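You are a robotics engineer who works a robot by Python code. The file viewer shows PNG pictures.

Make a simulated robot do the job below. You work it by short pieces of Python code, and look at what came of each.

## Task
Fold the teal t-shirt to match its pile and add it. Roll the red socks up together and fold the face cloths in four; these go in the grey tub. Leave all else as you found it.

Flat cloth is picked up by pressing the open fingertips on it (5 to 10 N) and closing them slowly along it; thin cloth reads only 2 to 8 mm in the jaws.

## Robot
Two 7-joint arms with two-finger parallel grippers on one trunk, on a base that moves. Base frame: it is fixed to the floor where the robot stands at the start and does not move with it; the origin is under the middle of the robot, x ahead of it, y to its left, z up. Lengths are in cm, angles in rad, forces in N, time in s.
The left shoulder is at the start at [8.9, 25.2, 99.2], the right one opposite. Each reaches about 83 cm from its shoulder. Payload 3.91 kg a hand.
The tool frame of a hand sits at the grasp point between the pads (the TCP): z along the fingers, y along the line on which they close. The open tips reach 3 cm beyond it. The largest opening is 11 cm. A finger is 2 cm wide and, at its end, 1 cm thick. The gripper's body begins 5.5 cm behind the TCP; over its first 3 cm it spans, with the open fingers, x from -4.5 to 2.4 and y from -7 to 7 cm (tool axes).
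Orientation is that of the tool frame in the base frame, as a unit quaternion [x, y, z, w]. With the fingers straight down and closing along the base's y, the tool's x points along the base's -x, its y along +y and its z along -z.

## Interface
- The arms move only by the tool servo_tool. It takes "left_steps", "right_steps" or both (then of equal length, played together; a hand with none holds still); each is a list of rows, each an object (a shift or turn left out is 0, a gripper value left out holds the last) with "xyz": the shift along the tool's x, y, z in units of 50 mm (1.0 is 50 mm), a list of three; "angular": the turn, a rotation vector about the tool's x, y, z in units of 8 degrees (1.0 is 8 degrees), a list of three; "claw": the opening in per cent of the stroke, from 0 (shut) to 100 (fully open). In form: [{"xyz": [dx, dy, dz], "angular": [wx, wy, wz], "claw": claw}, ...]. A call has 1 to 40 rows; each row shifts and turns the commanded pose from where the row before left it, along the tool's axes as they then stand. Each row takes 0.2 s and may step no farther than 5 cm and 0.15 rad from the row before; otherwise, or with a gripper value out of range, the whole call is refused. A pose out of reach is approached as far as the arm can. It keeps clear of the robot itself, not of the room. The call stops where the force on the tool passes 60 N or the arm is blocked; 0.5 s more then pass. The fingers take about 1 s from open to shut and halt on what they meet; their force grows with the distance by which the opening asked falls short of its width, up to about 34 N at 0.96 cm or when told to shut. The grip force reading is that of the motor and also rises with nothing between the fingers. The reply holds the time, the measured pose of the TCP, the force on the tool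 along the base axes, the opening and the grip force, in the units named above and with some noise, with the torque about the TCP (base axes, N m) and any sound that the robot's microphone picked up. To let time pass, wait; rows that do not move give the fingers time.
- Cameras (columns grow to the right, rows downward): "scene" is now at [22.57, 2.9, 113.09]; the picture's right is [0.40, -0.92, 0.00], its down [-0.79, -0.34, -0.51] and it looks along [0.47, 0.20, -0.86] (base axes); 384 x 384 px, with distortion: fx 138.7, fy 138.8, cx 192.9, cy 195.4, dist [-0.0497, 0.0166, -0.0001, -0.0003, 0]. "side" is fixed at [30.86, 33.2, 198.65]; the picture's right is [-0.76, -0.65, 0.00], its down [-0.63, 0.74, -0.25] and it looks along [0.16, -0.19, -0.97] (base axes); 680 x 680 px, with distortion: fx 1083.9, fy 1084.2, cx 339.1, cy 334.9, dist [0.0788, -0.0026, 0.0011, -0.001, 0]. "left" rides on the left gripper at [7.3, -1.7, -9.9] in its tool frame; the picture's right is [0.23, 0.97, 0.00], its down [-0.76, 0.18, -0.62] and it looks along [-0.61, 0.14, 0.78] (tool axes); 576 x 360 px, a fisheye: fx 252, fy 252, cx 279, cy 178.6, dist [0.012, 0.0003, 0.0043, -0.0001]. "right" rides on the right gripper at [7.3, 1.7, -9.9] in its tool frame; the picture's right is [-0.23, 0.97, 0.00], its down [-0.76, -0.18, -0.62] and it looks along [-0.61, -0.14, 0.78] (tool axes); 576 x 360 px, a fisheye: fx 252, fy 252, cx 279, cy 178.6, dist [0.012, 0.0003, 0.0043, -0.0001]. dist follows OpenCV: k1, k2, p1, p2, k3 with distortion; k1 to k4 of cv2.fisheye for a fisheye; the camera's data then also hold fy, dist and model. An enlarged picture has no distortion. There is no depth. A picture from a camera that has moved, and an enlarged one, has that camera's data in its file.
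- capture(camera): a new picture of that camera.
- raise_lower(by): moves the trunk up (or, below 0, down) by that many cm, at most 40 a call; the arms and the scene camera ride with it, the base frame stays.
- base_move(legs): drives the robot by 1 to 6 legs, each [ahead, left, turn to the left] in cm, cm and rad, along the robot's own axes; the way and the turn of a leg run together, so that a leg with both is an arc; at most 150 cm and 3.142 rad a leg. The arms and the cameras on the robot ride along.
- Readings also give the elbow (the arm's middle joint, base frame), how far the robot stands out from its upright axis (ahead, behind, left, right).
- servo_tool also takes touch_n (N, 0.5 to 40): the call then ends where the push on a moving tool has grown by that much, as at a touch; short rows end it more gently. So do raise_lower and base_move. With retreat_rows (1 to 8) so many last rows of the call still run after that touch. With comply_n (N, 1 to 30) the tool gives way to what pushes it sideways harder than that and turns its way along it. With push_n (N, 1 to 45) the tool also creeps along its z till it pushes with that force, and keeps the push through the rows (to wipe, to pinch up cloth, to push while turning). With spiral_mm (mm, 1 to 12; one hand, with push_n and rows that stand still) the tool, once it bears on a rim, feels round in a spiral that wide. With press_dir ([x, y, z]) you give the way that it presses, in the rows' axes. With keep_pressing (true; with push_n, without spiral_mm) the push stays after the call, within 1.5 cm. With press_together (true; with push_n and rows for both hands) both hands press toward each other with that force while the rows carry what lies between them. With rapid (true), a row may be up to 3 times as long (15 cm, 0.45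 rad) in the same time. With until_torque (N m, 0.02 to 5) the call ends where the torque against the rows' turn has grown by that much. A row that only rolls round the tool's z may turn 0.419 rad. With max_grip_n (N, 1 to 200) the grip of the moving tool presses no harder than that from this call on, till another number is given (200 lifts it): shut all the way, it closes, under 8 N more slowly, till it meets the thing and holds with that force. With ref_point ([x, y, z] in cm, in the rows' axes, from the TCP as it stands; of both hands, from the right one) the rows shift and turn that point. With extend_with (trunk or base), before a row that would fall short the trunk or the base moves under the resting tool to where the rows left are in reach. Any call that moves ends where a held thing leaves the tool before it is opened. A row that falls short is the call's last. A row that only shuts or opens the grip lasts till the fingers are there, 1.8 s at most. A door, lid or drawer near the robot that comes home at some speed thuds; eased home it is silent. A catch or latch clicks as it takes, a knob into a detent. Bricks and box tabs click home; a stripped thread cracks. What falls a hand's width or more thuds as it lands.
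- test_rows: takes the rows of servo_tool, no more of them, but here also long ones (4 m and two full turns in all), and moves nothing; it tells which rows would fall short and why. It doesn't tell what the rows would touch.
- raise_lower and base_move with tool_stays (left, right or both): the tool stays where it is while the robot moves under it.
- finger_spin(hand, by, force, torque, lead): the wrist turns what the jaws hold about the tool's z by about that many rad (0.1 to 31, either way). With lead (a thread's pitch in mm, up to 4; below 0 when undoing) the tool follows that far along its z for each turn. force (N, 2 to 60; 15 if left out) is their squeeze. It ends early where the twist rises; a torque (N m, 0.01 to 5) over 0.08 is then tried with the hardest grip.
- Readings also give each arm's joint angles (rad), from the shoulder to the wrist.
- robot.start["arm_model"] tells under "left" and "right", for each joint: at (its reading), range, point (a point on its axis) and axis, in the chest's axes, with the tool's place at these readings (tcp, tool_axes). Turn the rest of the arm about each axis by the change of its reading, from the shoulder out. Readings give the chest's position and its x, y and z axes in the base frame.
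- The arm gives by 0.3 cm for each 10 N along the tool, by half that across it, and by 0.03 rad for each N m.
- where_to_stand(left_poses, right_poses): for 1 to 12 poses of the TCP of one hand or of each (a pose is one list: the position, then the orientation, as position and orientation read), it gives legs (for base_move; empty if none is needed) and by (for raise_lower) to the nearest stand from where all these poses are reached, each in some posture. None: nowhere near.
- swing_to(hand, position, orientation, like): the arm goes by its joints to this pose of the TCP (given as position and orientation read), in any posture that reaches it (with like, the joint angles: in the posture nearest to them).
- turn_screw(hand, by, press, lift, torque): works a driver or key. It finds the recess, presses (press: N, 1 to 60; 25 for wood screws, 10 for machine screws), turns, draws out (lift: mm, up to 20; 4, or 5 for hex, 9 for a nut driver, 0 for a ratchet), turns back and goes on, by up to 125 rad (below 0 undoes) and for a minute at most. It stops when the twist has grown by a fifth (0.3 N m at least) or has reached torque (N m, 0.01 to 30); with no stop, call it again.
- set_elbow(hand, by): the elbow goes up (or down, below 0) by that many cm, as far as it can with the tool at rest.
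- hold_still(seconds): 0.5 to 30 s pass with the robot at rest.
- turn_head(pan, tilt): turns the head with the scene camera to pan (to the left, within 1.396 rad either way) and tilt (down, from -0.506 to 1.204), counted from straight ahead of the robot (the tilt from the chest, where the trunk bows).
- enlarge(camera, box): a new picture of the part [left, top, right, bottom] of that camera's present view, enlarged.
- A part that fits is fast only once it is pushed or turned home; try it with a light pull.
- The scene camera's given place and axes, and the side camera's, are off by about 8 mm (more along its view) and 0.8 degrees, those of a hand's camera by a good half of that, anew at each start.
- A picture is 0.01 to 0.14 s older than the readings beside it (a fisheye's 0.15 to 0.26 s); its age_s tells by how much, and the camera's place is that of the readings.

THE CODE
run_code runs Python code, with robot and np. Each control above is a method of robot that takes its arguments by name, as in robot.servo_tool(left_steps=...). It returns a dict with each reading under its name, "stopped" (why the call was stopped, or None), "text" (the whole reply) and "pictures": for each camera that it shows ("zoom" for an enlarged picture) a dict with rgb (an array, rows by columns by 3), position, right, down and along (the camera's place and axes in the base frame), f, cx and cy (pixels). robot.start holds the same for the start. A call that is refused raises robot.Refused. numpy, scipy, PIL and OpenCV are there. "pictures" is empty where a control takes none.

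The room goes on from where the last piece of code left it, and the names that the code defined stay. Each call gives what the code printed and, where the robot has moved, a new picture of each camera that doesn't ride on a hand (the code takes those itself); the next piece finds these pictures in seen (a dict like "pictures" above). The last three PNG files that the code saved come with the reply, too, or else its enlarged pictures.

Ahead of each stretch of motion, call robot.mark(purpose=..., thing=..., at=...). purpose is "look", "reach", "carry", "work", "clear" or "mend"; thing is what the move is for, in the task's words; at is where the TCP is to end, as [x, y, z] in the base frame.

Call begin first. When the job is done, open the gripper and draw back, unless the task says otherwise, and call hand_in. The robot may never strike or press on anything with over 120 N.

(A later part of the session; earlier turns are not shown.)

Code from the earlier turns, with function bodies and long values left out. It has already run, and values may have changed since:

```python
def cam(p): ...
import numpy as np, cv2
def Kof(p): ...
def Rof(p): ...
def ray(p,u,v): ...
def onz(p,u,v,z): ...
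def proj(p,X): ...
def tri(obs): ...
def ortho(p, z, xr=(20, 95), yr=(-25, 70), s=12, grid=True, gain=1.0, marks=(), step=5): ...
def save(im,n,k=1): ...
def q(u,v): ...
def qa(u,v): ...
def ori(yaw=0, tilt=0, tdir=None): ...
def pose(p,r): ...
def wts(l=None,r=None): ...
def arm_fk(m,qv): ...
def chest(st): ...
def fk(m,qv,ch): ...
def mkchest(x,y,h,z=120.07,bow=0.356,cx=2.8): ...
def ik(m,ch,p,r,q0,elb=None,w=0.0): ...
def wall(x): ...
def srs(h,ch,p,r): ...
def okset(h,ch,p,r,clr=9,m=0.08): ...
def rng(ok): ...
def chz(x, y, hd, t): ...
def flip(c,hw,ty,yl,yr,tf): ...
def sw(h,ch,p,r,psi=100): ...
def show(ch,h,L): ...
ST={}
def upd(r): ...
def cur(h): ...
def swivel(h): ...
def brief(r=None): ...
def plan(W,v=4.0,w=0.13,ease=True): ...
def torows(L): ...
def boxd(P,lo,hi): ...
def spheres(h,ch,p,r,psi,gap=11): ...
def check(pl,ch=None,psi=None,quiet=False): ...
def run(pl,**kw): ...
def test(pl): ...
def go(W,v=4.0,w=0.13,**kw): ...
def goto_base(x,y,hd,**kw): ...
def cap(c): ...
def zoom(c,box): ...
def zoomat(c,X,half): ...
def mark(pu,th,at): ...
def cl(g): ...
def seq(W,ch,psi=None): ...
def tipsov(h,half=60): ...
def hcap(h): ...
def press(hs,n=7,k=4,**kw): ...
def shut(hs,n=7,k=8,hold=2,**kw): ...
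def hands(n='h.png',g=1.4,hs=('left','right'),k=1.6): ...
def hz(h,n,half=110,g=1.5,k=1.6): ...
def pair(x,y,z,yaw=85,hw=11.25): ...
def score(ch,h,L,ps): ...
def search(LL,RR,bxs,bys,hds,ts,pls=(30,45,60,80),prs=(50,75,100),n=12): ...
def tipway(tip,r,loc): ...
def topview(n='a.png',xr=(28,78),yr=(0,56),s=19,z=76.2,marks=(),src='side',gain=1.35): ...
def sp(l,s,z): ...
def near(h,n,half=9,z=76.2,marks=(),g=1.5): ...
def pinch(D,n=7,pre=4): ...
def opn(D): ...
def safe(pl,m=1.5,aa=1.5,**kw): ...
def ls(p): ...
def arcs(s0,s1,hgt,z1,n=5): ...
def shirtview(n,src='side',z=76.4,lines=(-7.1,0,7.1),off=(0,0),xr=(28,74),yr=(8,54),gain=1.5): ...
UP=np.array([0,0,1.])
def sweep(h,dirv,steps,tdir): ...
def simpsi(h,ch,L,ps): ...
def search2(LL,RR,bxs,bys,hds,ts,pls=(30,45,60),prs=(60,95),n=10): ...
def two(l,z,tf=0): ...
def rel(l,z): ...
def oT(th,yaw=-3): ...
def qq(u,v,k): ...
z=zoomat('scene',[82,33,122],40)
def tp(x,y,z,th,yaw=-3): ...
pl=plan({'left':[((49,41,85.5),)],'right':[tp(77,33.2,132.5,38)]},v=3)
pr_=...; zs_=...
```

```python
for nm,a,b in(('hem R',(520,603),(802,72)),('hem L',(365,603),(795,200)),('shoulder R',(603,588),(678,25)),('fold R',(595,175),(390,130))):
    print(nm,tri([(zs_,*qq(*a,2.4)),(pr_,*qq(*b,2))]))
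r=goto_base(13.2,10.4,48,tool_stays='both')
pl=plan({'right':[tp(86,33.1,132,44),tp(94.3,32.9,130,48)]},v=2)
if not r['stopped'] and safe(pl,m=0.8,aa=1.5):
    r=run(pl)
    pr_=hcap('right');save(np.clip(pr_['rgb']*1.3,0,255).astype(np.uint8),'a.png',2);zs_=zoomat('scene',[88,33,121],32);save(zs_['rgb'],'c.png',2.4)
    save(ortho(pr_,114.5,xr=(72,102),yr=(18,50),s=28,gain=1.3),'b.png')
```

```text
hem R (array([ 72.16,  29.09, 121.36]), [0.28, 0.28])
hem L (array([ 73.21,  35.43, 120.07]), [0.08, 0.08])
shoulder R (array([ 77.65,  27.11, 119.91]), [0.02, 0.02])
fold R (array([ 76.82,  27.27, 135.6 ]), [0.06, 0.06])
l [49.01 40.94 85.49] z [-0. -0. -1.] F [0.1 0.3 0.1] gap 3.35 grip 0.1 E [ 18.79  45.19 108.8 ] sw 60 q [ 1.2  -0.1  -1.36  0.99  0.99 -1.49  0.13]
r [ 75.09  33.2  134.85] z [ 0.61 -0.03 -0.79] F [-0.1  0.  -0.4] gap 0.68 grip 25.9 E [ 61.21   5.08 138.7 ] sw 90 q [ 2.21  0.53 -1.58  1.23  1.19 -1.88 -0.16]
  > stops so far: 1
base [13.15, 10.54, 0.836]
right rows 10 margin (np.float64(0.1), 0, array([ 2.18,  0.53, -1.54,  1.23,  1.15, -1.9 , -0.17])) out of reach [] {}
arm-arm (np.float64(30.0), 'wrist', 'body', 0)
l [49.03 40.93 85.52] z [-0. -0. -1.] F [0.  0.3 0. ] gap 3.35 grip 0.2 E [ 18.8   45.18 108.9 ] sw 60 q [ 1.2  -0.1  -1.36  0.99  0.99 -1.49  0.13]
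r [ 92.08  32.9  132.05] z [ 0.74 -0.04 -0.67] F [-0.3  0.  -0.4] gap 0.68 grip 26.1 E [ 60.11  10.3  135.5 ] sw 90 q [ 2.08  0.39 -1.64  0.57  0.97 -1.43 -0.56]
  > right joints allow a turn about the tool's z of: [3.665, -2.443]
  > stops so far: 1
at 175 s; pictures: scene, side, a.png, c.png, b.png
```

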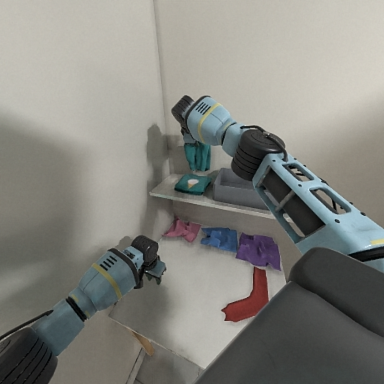

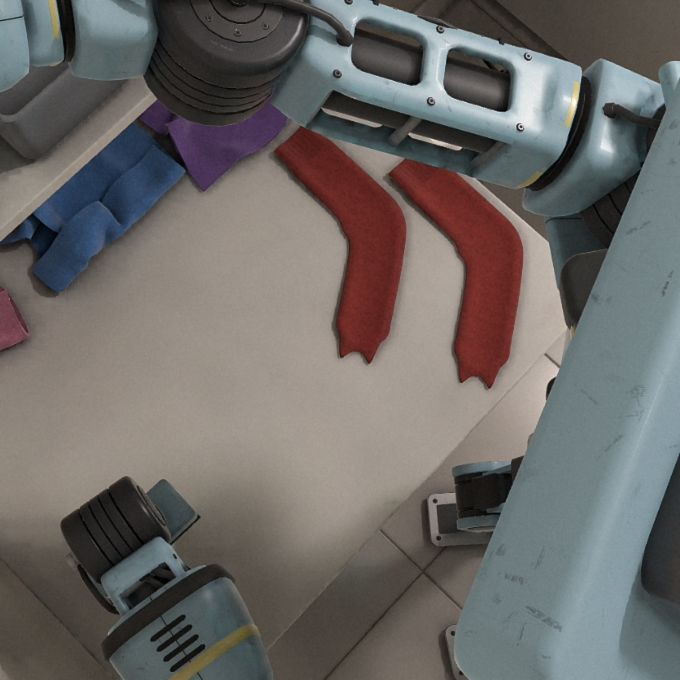

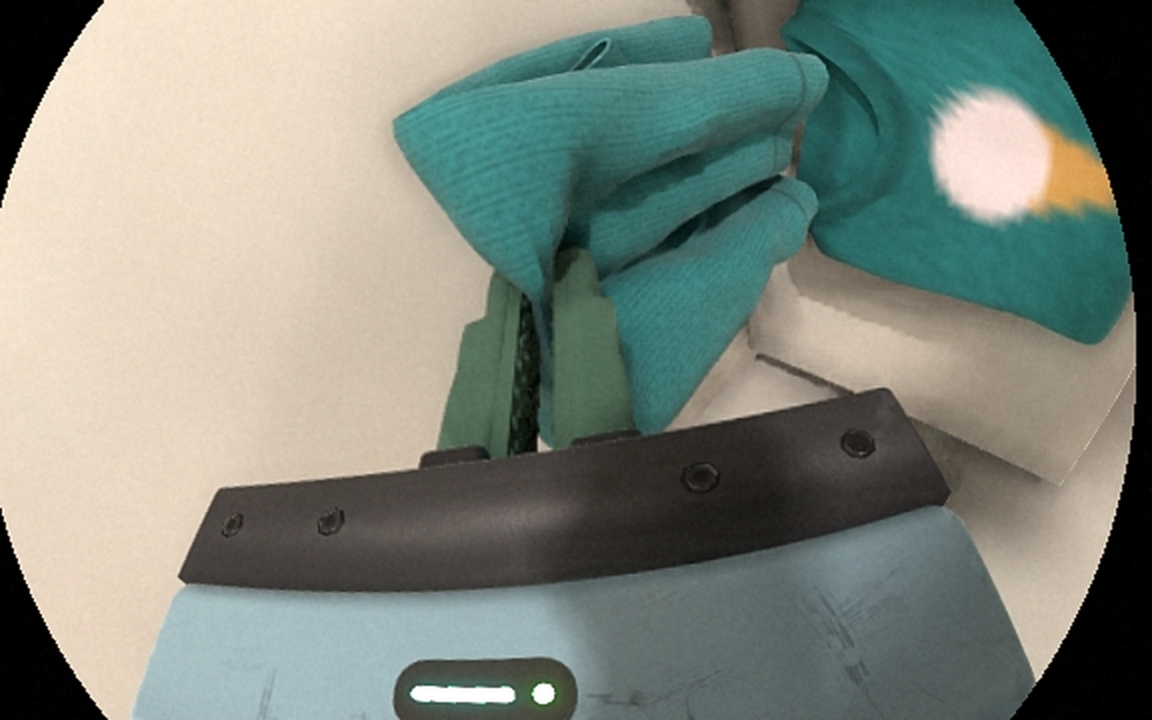

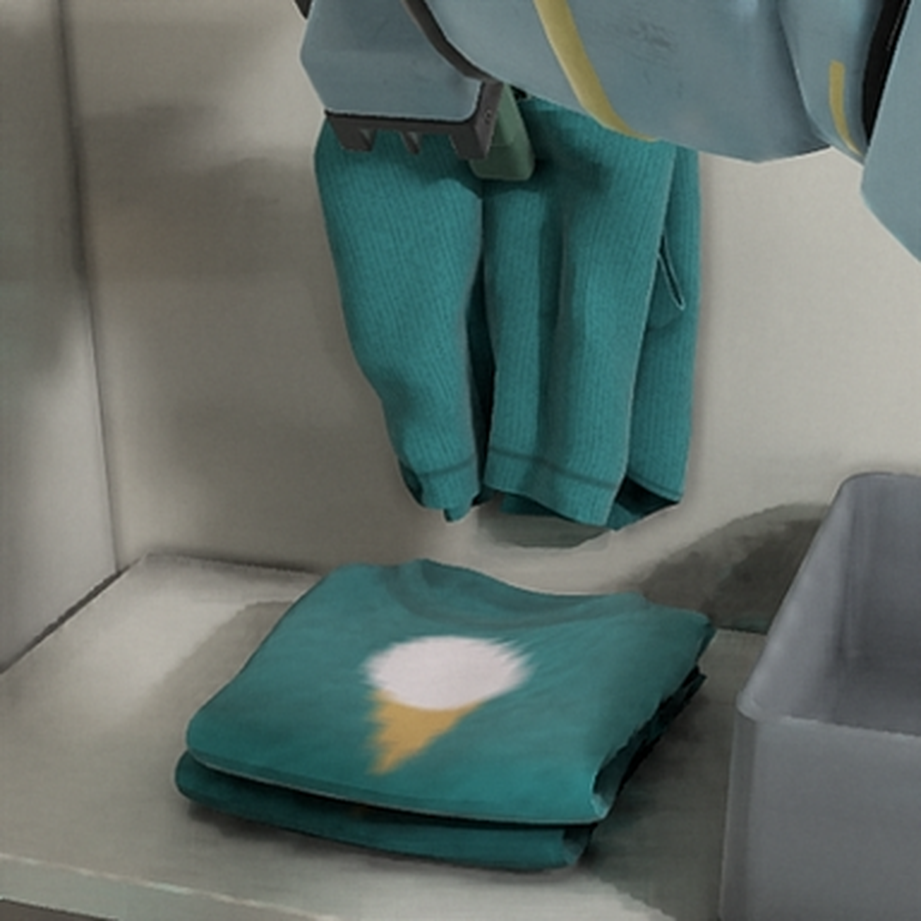

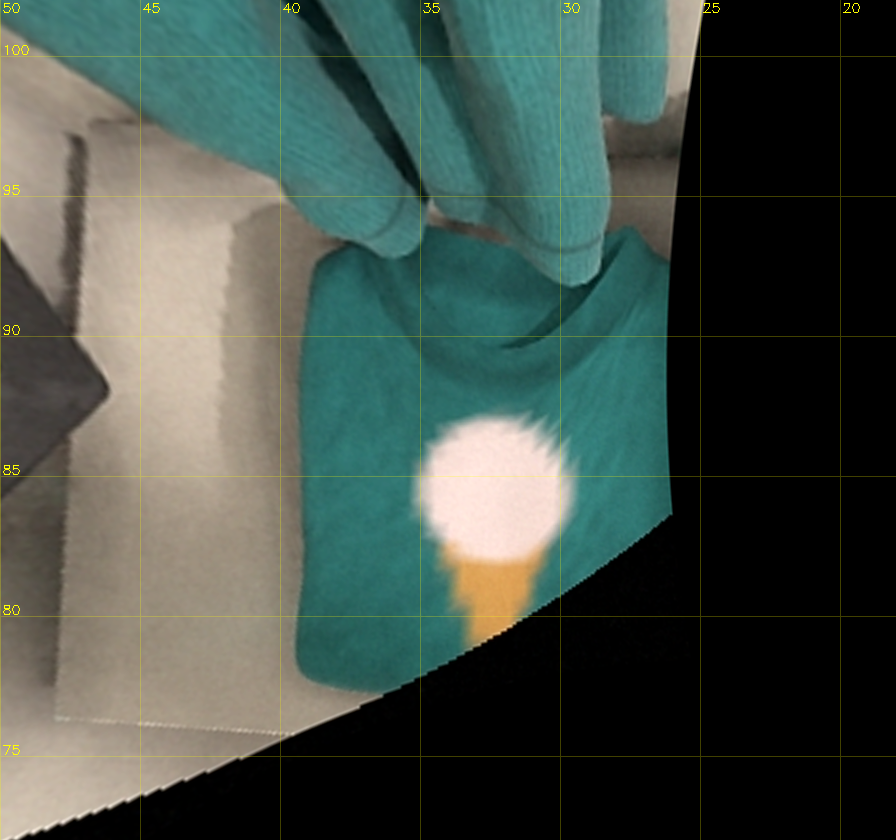

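```python
pl=plan({'right':[tp(95.2,32.0,128,49),tp(93.3,32.0,126,50),tp(90,32.1,124,53),tp(86,32.2,121,59),tp(82.5,32.3,118.3,64),tp(81,32.4,117.2,66)]},v=[1.2,1.2,1.5,1.5,1.3,0.8])
if safe(pl,m=0.5,aa=1.5):
    mark('carry','teal t-shirt',pl['right'][-1][0]);r=run(pl)
    pr_=hcap('right');save(np.clip(pr_['rgb']*1.3,0,255).astype(np.uint8),'a.png',2);zs_=zoomat('scene',[85,33,117],28);save(zs_['rgb'],'c.png',2.4)
```

```text
right rows 18 margin (np.float64(0.18), 18, array([ 1.76,  0.68, -1.57,  1.64,  0.45, -1.83,  0.1 ])) out of reach [] {'shelf': (4.9, 'body', 18), 'tub': (5.0, 'cam', 13), 'bwall': (5.7, 'body', 2)}
arm-arm (np.float64(13.8), 'wrist', 'wrist', 18)
l [49.02 40.93 85.51] z [-0. -0. -1.] F [0.2 0.2 0.1] gap 3.35 grip 0.0 E [ 18.8   45.18 108.9 ] sw 60 q [ 1.2  -0.1  -1.36  0.99  0.99 -1.49  0.12]
r [ 78.3   32.73 118.41] z [ 0.91 -0.05 -0.41] F [0.4 0.  0.1] gap 0.65 grip 25.0 E [ 64.4    3.21 130.5 ] sw 105 q [ 1.96  0.65 -1.86  1.63  0.63 -1.74  0.25]
  > right joints allow a turn about the tool's z of: [4.014, -3.491]
  > stops so far: 1
at 179 s; pictures: scene, side, a.png, c.png
```

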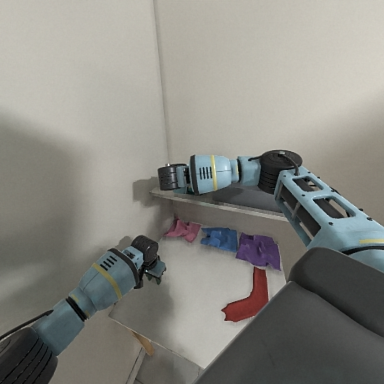

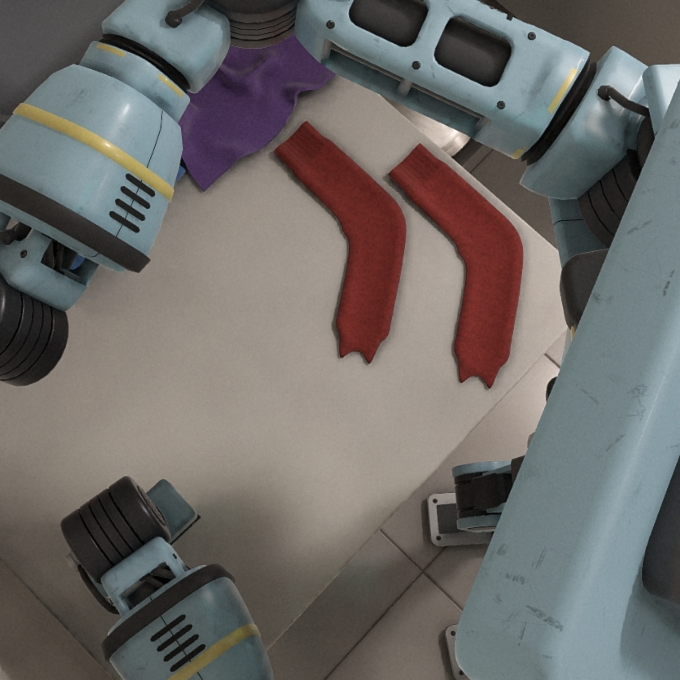

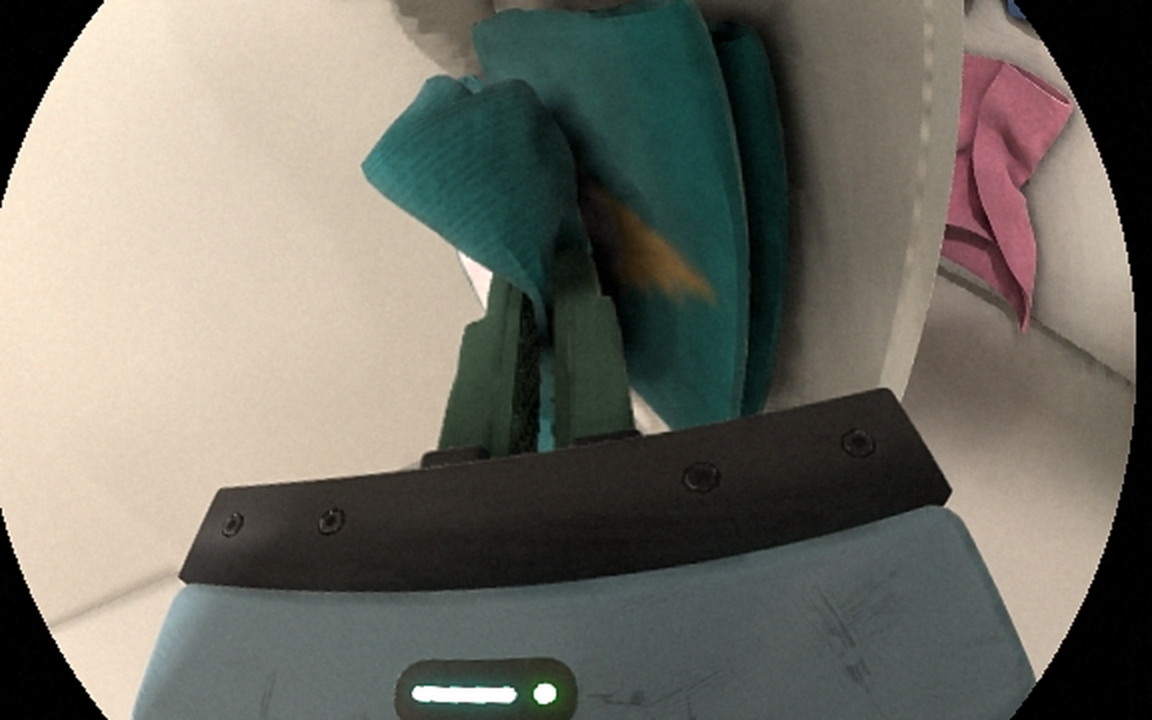

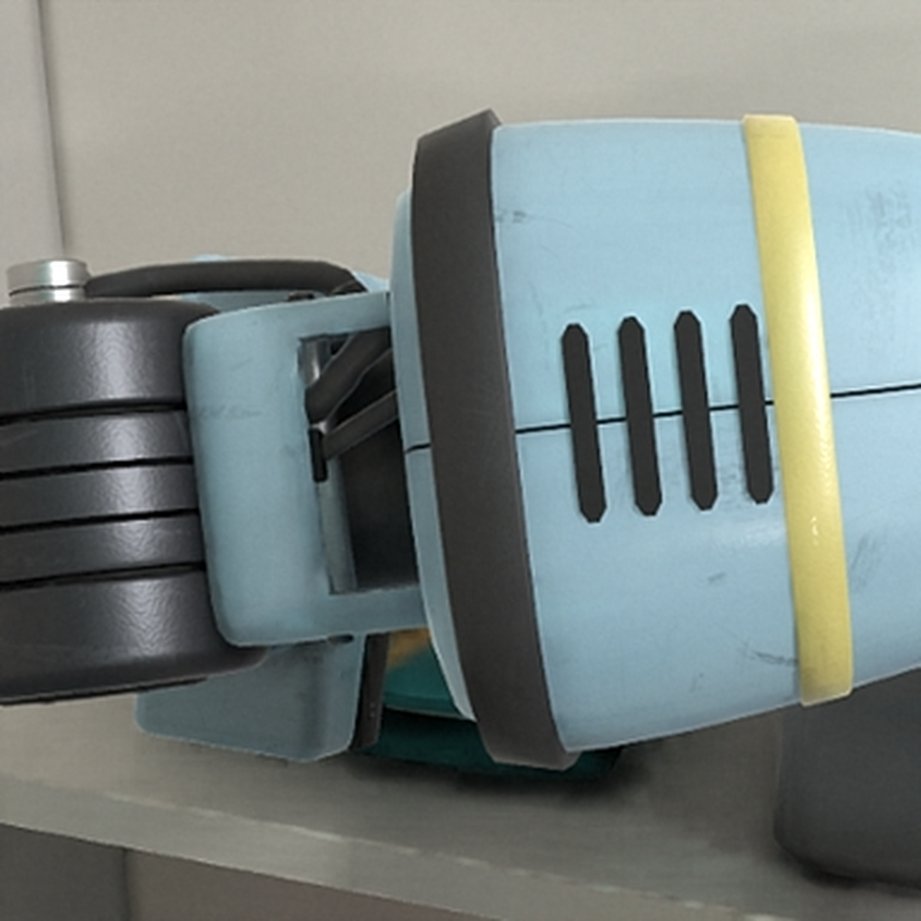

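```python
save(ortho(pr_,114.3,xr=(70,100),yr=(18,46),s=28,gain=1.3),'b.png')
R66=oT(66);yv=R66.apply([0,1,0]);a0=tp(80.9,32.4,116.4,66)[0];ax=np.array([np.cos(-.053),np.sin(-.053),0])
a1=a0-yv*1.3
pl=plan({'right':[(a0,R66,0),(a1,R66,cl(3.2)),(a1-ax*3-.2*UP,),(a1-ax*7,),(a1-ax*9+UP*4+np.array([0,-3,0]),oT(58))]},v=[0.6,0.5,1.0,1.5,2.5])
if safe(pl,m=0.5,aa=1.5):
    mark('clear','teal t-shirt',pl['right'][-1][0]);r=run(pl)
    pr_=hcap('right');save(np.clip(pr_['rgb']*1.3,0,255).astype(np.uint8),'a.png',2);zs_=zoomat('scene',[85,33,117],28);save(zs_['rgb'],'c.png',2.4)
```

```text
right rows 13 margin (np.float64(0.11), 13, array([ 2.14,  0.66, -1.85,  1.88,  0.94, -1.9 ,  0.36])) out of reach [] {'shelf': (4.4, 'body', 2)}
arm-arm (np.float64(11.6), 'wrist', 'body', 11)
l [49.01 40.92 85.49] z [-0. -0. -1.] F [-0.1  0.2  0.2] gap 3.35 grip 0.0 E [ 18.81  45.3  108.79] sw 60 q [ 1.2  -0.1  -1.36  0.99  0.99 -1.49  0.13]
r [ 69.65  29.92 122.74] z [ 0.85 -0.04 -0.53] F [-0.2  0.2 -0.2] gap 3.16 grip 0.1 E [ 63.1    1.62 136.59] sw 110 q [ 2.2   0.65 -1.92  1.89  0.98 -1.87  0.4 ]
  > right joints allow a turn about the tool's z of: [2.618, -3.491]
  > stops so far: 1
at 182 s; pictures: scene, side, b.png, a.png, c.png
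```

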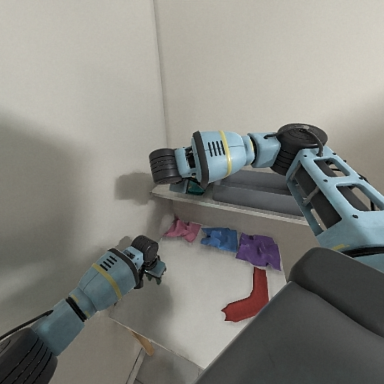

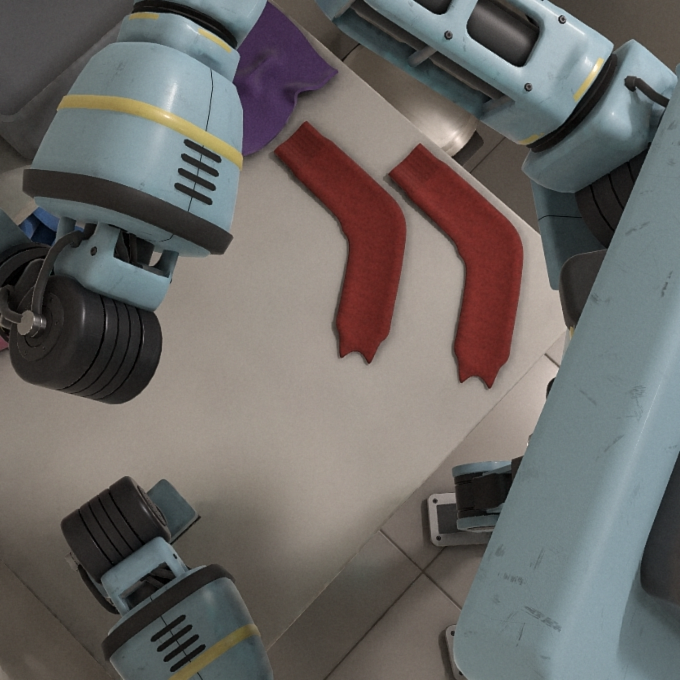

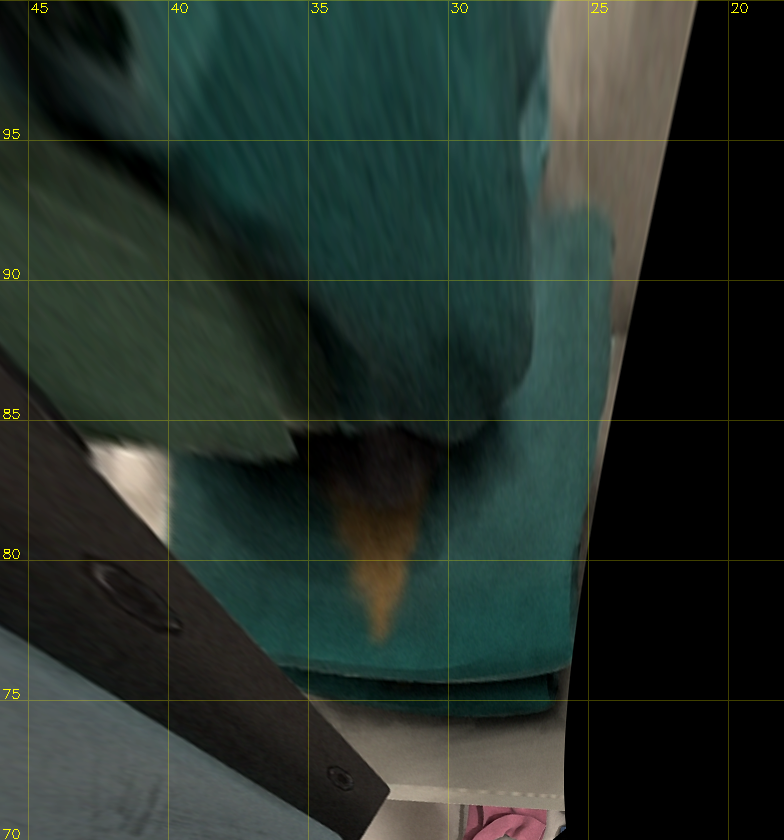

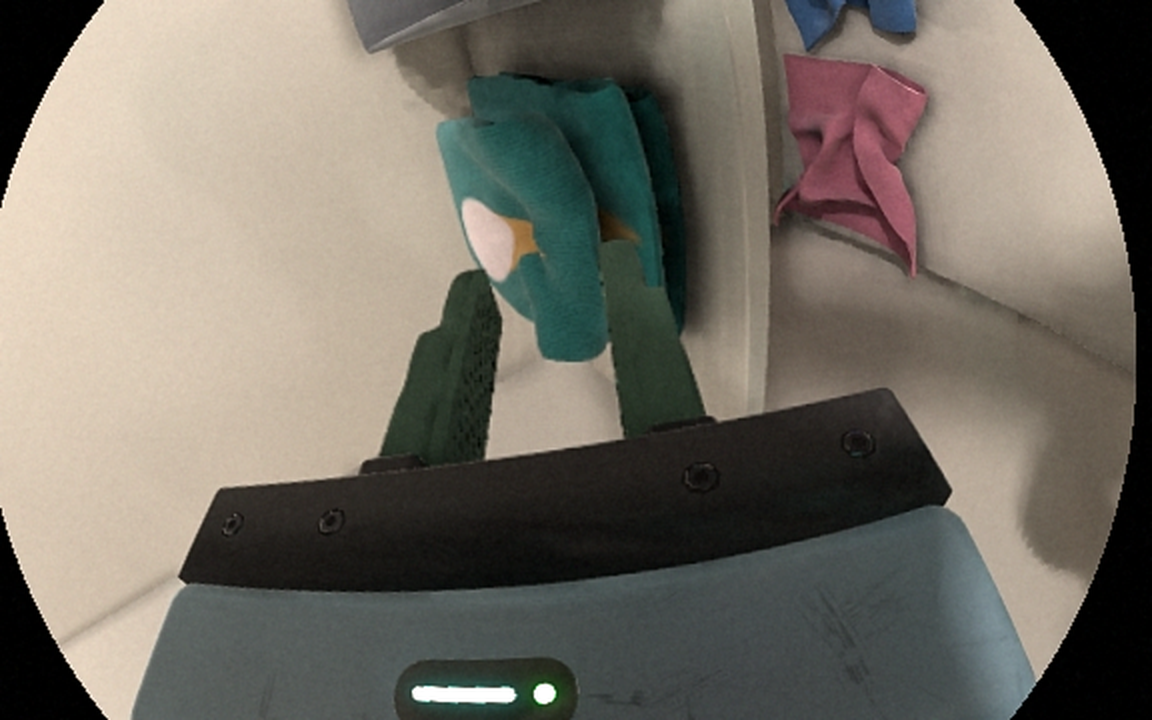

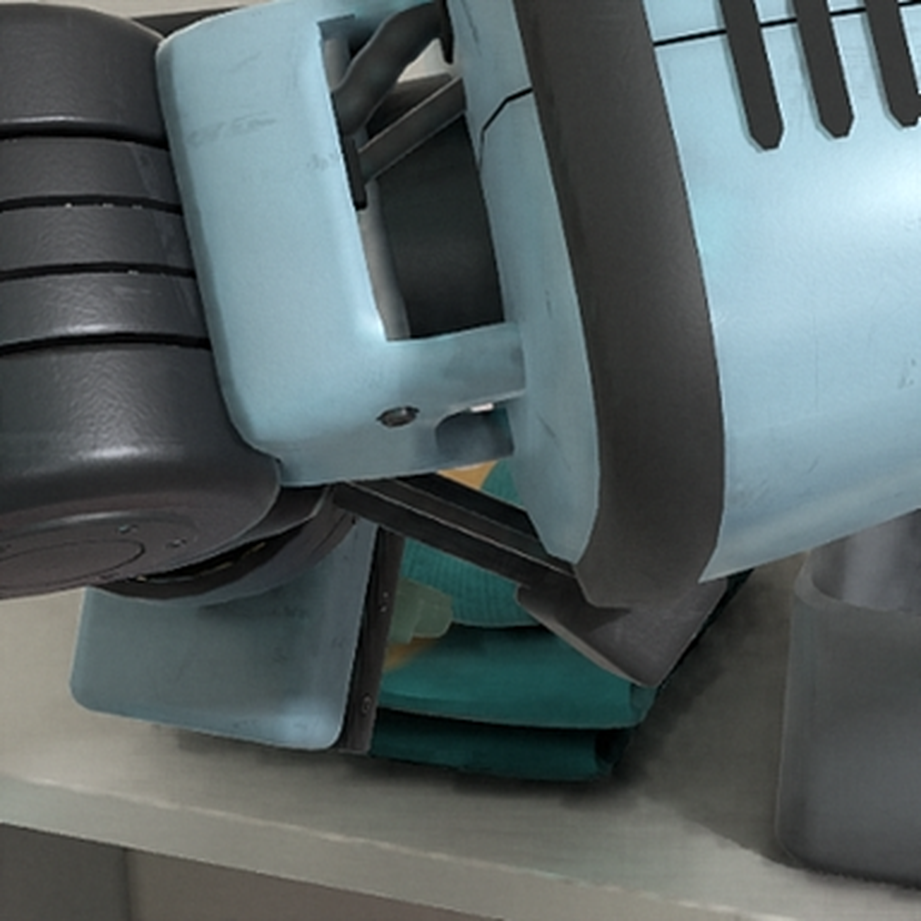

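```python
import inspect
print(cur('right')[0], cur('left')[0])
p=hcap('right'); save(p['rgb'],'a.png',2)
p2=cap('scene'); save(p2['rgb'],'b.png',2)
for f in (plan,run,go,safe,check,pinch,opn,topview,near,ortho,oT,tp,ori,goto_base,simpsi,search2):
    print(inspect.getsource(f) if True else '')
```

```text
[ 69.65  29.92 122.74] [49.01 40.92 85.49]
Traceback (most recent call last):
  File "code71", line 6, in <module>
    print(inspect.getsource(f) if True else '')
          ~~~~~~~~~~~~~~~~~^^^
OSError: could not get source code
at 182 s; pictures: a.png, b.png
```

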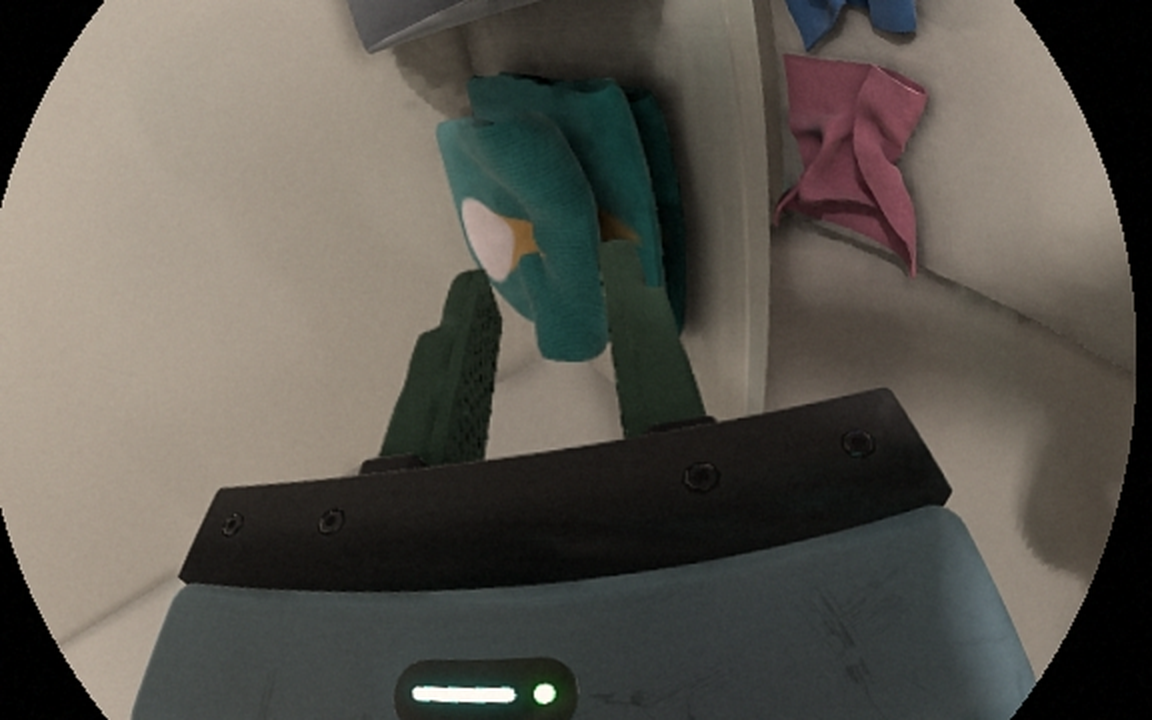

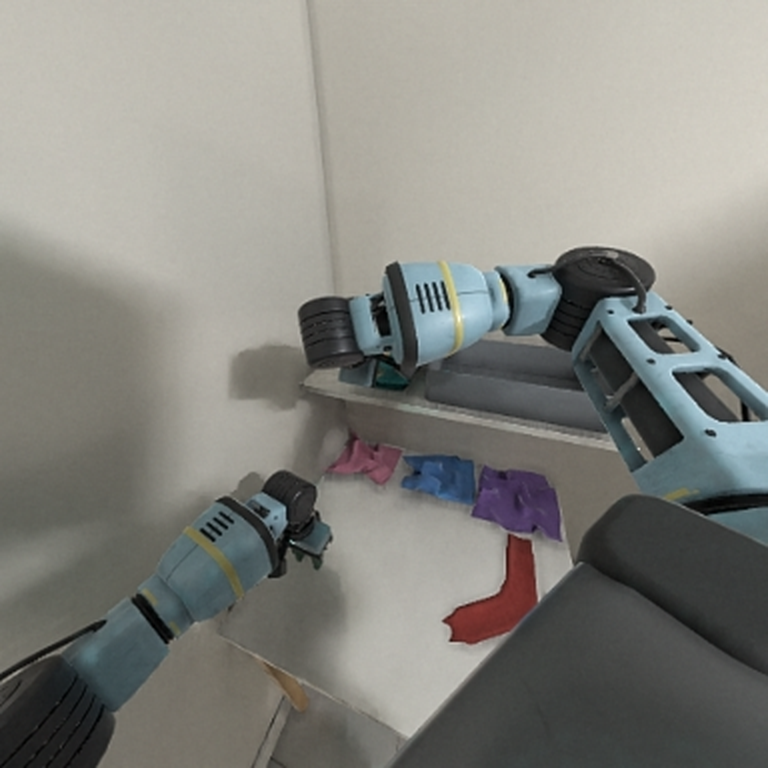

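```python
p=hcap('right'); print(p['position'],p['along'])
z=zoom('right',[180,10,380,210]); print(z['rgb'].shape)
im=np.clip(z['rgb']*1.7,0,255).astype(np.uint8)
save(im,'a.png',1000/im.shape[1])
# overlay of pile box
im=cv2.resize(np.clip(p['rgb']*1.5,0,255).astype(np.uint8),None,fx=4,fy=4,interpolation=cv2.INTER_CUBIC)
for zz,col in((114.4,(255,255,0)),(116.4,(255,0,0)),(119,(0,0,255))):
    P=np.array([[77.3,25,zz],[93.7,25,zz],[93.7,39.4,zz],[77.3,39.4,zz],[77.3,25,zz]])
    L=np.concatenate([np.linspace(a,b,10) for a,b in zip(P[:-1],P[1:])]);uv=(proj(p,L)+.5)*4
    cv2.polylines(im,[uv.astype(np.int32)],False,col,1)
save(im[0:900,700:1600],'b.png',1.2)
```

```text
[ 59.87  23.12 126.27] [ 0.77  0.57 -0.29]
(576, 576, 3)
at 182 s; pictures: a.png, b.png
```

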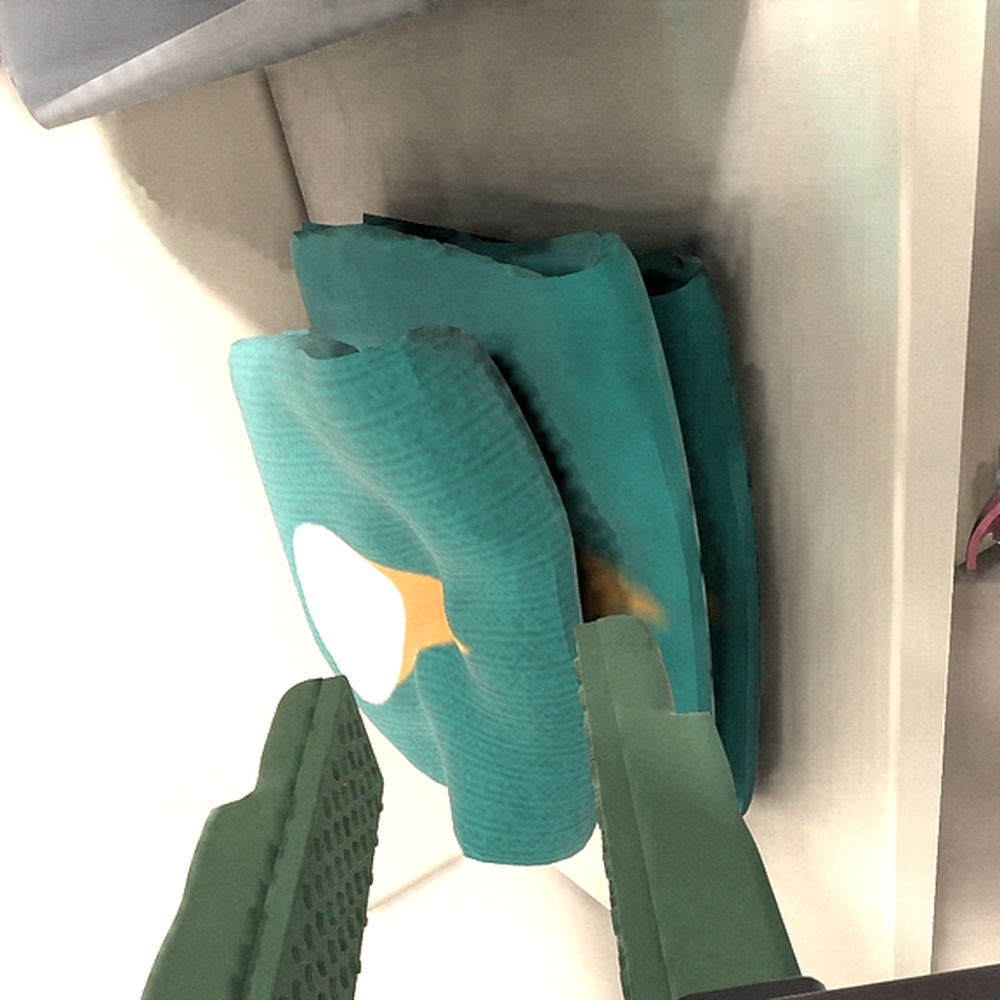

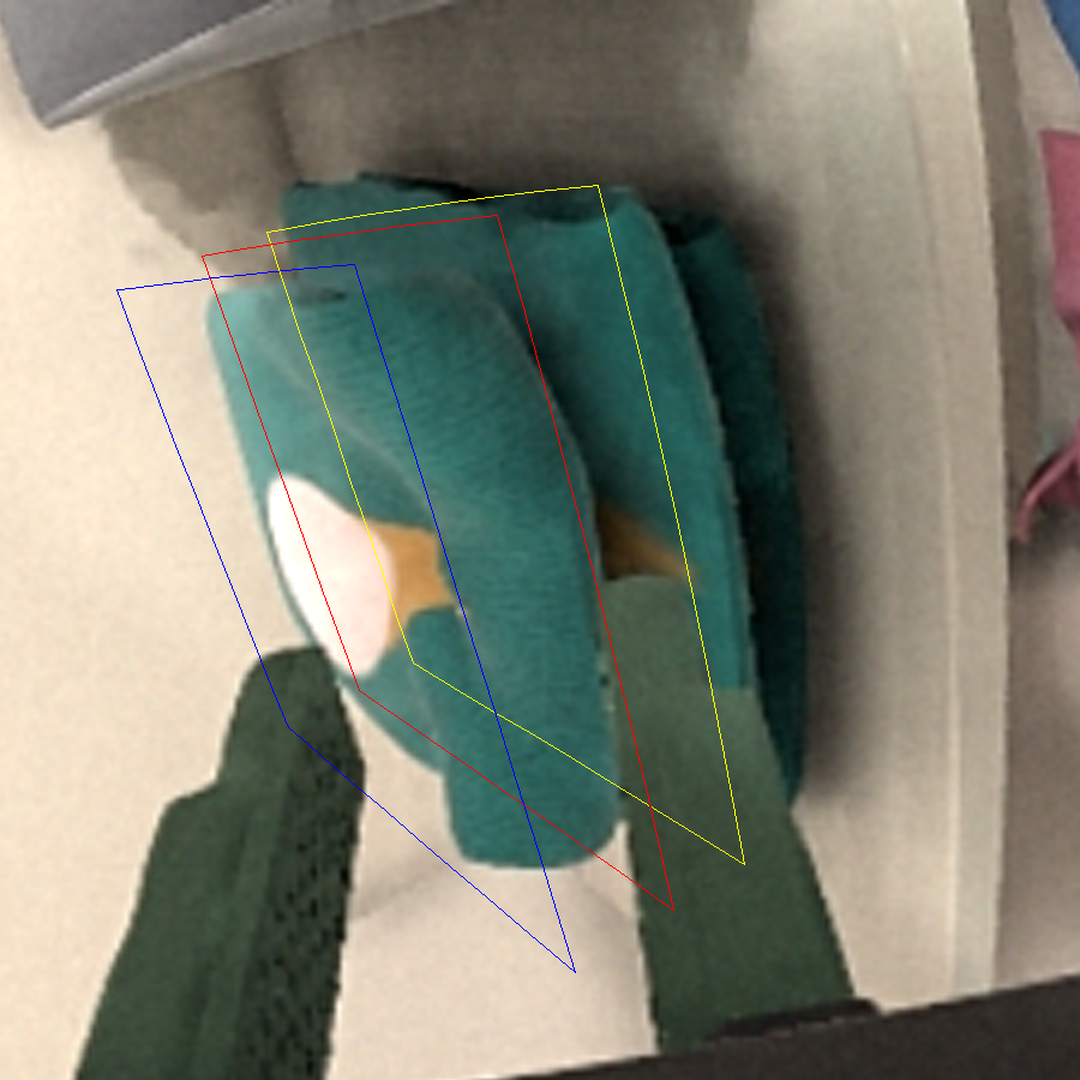

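```python
for tgt,R_ in (((66,10,121),oT(55,5)),((64,8,119),oT(50,10)),((66,14,122),oT(58,8)),((62,6,116),oT(45,10))):
    pl=plan({'right':[(tgt,R_,None)]})
    print(tgt,safe(pl))
print(cap('scene')['position'])
```

```text
right rows 7 margin (np.float64(-0.11), 7, array([ 3.03,  1.13, -2.68,  2.57,  1.03, -1.65,  0.4 ])) out of reach [] {}
arm-arm (np.float64(14.9), 'wrist', 'body', 0)
right hand would fall short: row 6, 7 (row 6: joint 4 at its end (1 is at the shoulder); short by 0.5 cm and 0.0 rad; the last pose is in reach with the trunk moved by -15.0 cm; with extend_with the robot looks for a place from which the rows are in reach)
NOT SAFE
(66, 10, 121) False
right rows 7 margin (np.float64(-1.82), 7, array([-2.97,  1.15, -2.97,  2.66,  1.06, -1.51,  0.33])) out of reach [] {}
arm-arm (np.float64(14.9), 'wrist', 'body', 0)
right hand would fall short: row 6, 7 (row 6: joint 4 at its end (1 is at the shoulder); short by 3.7 cm and 0.035 rad; the last pose is in reach with the trunk moved by -15.0 cm; with extend_with the robot looks for a place from which the rows are in reach)
NOT SAFE
(64, 8, 119) False
right rows 6 margin (np.float64(-0.0), 6, array([ 2.77,  1.07, -2.41,  2.52,  0.99, -1.69,  0.4 ])) out of reach [] {}
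arm-arm (np.float64(14.9), 'wrist', 'body', 0)
(66, 14, 122) True
right rows 8 margin (np.float64(-1.91), 7, array([-3.06,  1.17, -2.93,  2.69,  1.08, -1.52,  0.39])) out of reach [] {}
arm-arm (np.float64(14.9), 'wrist', 'body', 0)
right hand would fall short: row 6, 7, 8 (row 6: joint 4 at its end (1 is at the shoulder); short by 2.8 cm and 0.035 rad; the last pose is in reach with the trunk moved by -20.0 cm; with extend_with the robot looks for a place from which the rows are in reach)
NOT SAFE
(62, 6, 116) False
[ 24.15  15.1  145.1 ]
at 182 s; pictures: scene, side
```

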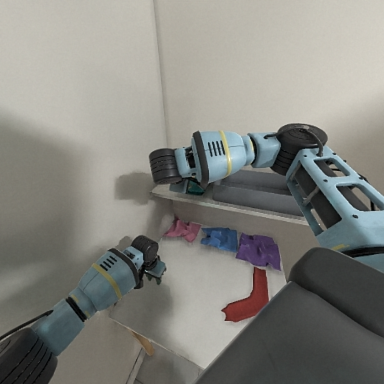

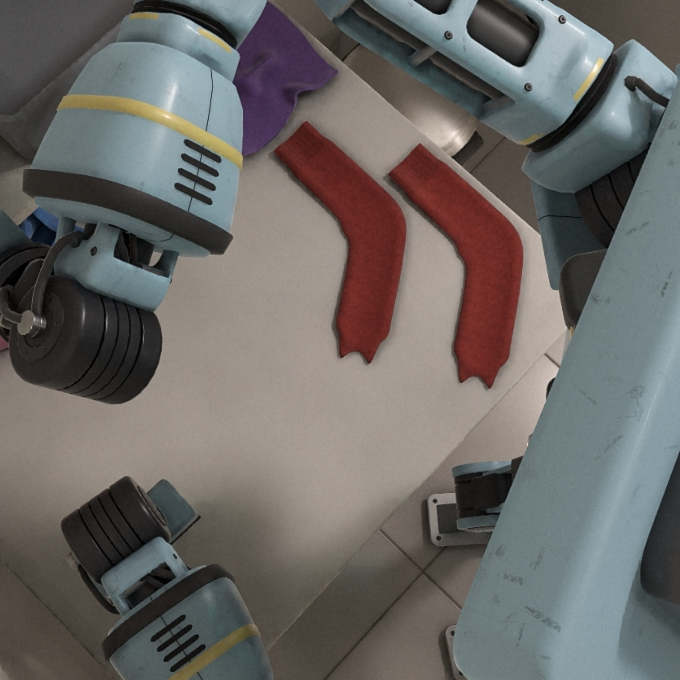

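```python
for tgt,R_ in (((62,22,103),oT(35,-3)),((63,20,104),oT(42,-3)),((62,18,100),oT(35,-3))):
    pl=plan({'right':[((65,26,118),oT(52),None),(tgt,R_,None)]})
    print(tgt,safe(pl))
    S=spheres('right',chest(ST),np.array(tgt,float),R_,110)
    o=np.array([24.15,15.1,145.1]);m=99
    for X in ([77,25,114],[77,40,114],[77,32,112],[93,25,116]):
        d=np.array(X)-o;d/=np.linalg.norm(d)
        m=min(m,min(np.linalg.norm(np.cross(s[1]-o,d))-s[2] for s in S[0]))
    print('  sight clearance',m,S[0][0][1],S[2])
```

```text
right rows 7 margin (np.float64(0.14), 2, array([ 2.23,  0.69, -1.97,  2.07,  1.09, -1.87,  0.56])) out of reach [] {}
arm-arm (np.float64(8.7), 'wrist', 'body', 7)
(62, 22, 103) True
  sight clearance 1.9789529408738122 [ 65.4   -2.05 130.47] [ 2.02  0.8  -2.12  2.21  1.06 -1.59  0.77]
right rows 7 margin (np.float64(0.14), 2, array([ 2.23,  0.69, -1.97,  2.06,  1.09, -1.87,  0.56])) out of reach [] {}
arm-arm (np.float64(10.4), 'wrist', 'body', 5)
(63, 20, 104) True
  sight clearance 3.6432357881803767 [ 65.53  -3.25 130.3 ] [ 2.03  0.84 -2.15  2.28  0.95 -1.69  0.8 ]
right rows 8 margin (np.float64(0.14), 2, array([ 2.23,  0.69, -1.97,  2.07,  1.09, -1.87,  0.56])) out of reach [] {}
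arm-arm (np.float64(10.7), 'wrist', 'body', 5)
(62, 18, 100) True
  sight clearance 6.075223922944835 [ 65.83  -5.2  128.63] [ 1.97  0.9  -2.19  2.3   0.93 -1.58  0.81]
at 182 s; pictures: scene, side
```

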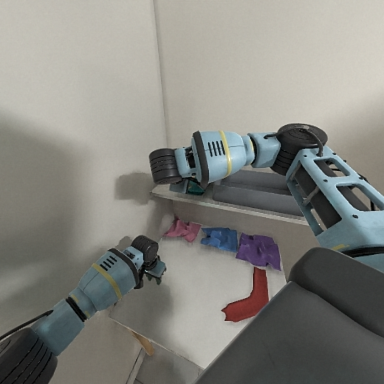

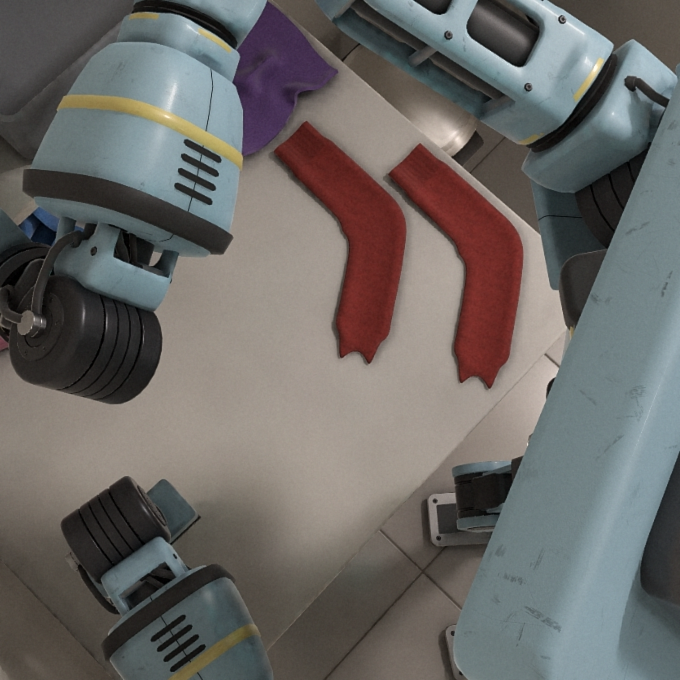

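```python
PR0=hcap('right');ZR0=zoom('right',[180,10,380,210])
pl=plan({'right':[((65.5,26,118),oT(52),None),((63,20,104),oT(42,-3),None)]})
if safe(pl):
    mark('clear','teal t-shirt',(63,20,104)); run(pl)
ZS=zoomat('scene',(85,33,115),32); save(np.clip(ZS['rgb']*1.5,0,255).astype(np.uint8),'a.png',2.2)
PR1=hcap('right'); save(np.clip(PR1['rgb']*1.4,0,255).astype(np.uint8),'b.png',2)
print(ZS['rgb'].shape)
```

```text
right rows 7 margin (np.float64(0.15), 2, array([ 2.23,  0.69, -1.98,  2.06,  1.09, -1.86,  0.55])) out of reach [] {}
arm-arm (np.float64(10.4), 'wrist', 'body', 5)
l [49.03 40.93 85.53] z [-0. -0. -1.] F [0.  0.1 0.1] gap 3.35 grip 0.1 E [ 18.79  45.11 108.91] sw 60 q [ 1.2  -0.1  -1.36  0.99  0.99 -1.48  0.12]
r [ 62.97  19.92 104.  ] z [ 0.67 -0.04 -0.74] F [-0.1 -0.1  0.1] gap 3.16 grip 0.1 E [ 65.49  -3.31 130.3 ] sw 110 q [ 2.01  0.84 -2.15  2.28  0.95 -1.7   0.81]
  > right joints allow a turn about the tool's z of: [2.443, -4.014]
  > stops so far: 1
(384, 384, 3)
at 184 s; pictures: scene, side, a.png, b.png
```

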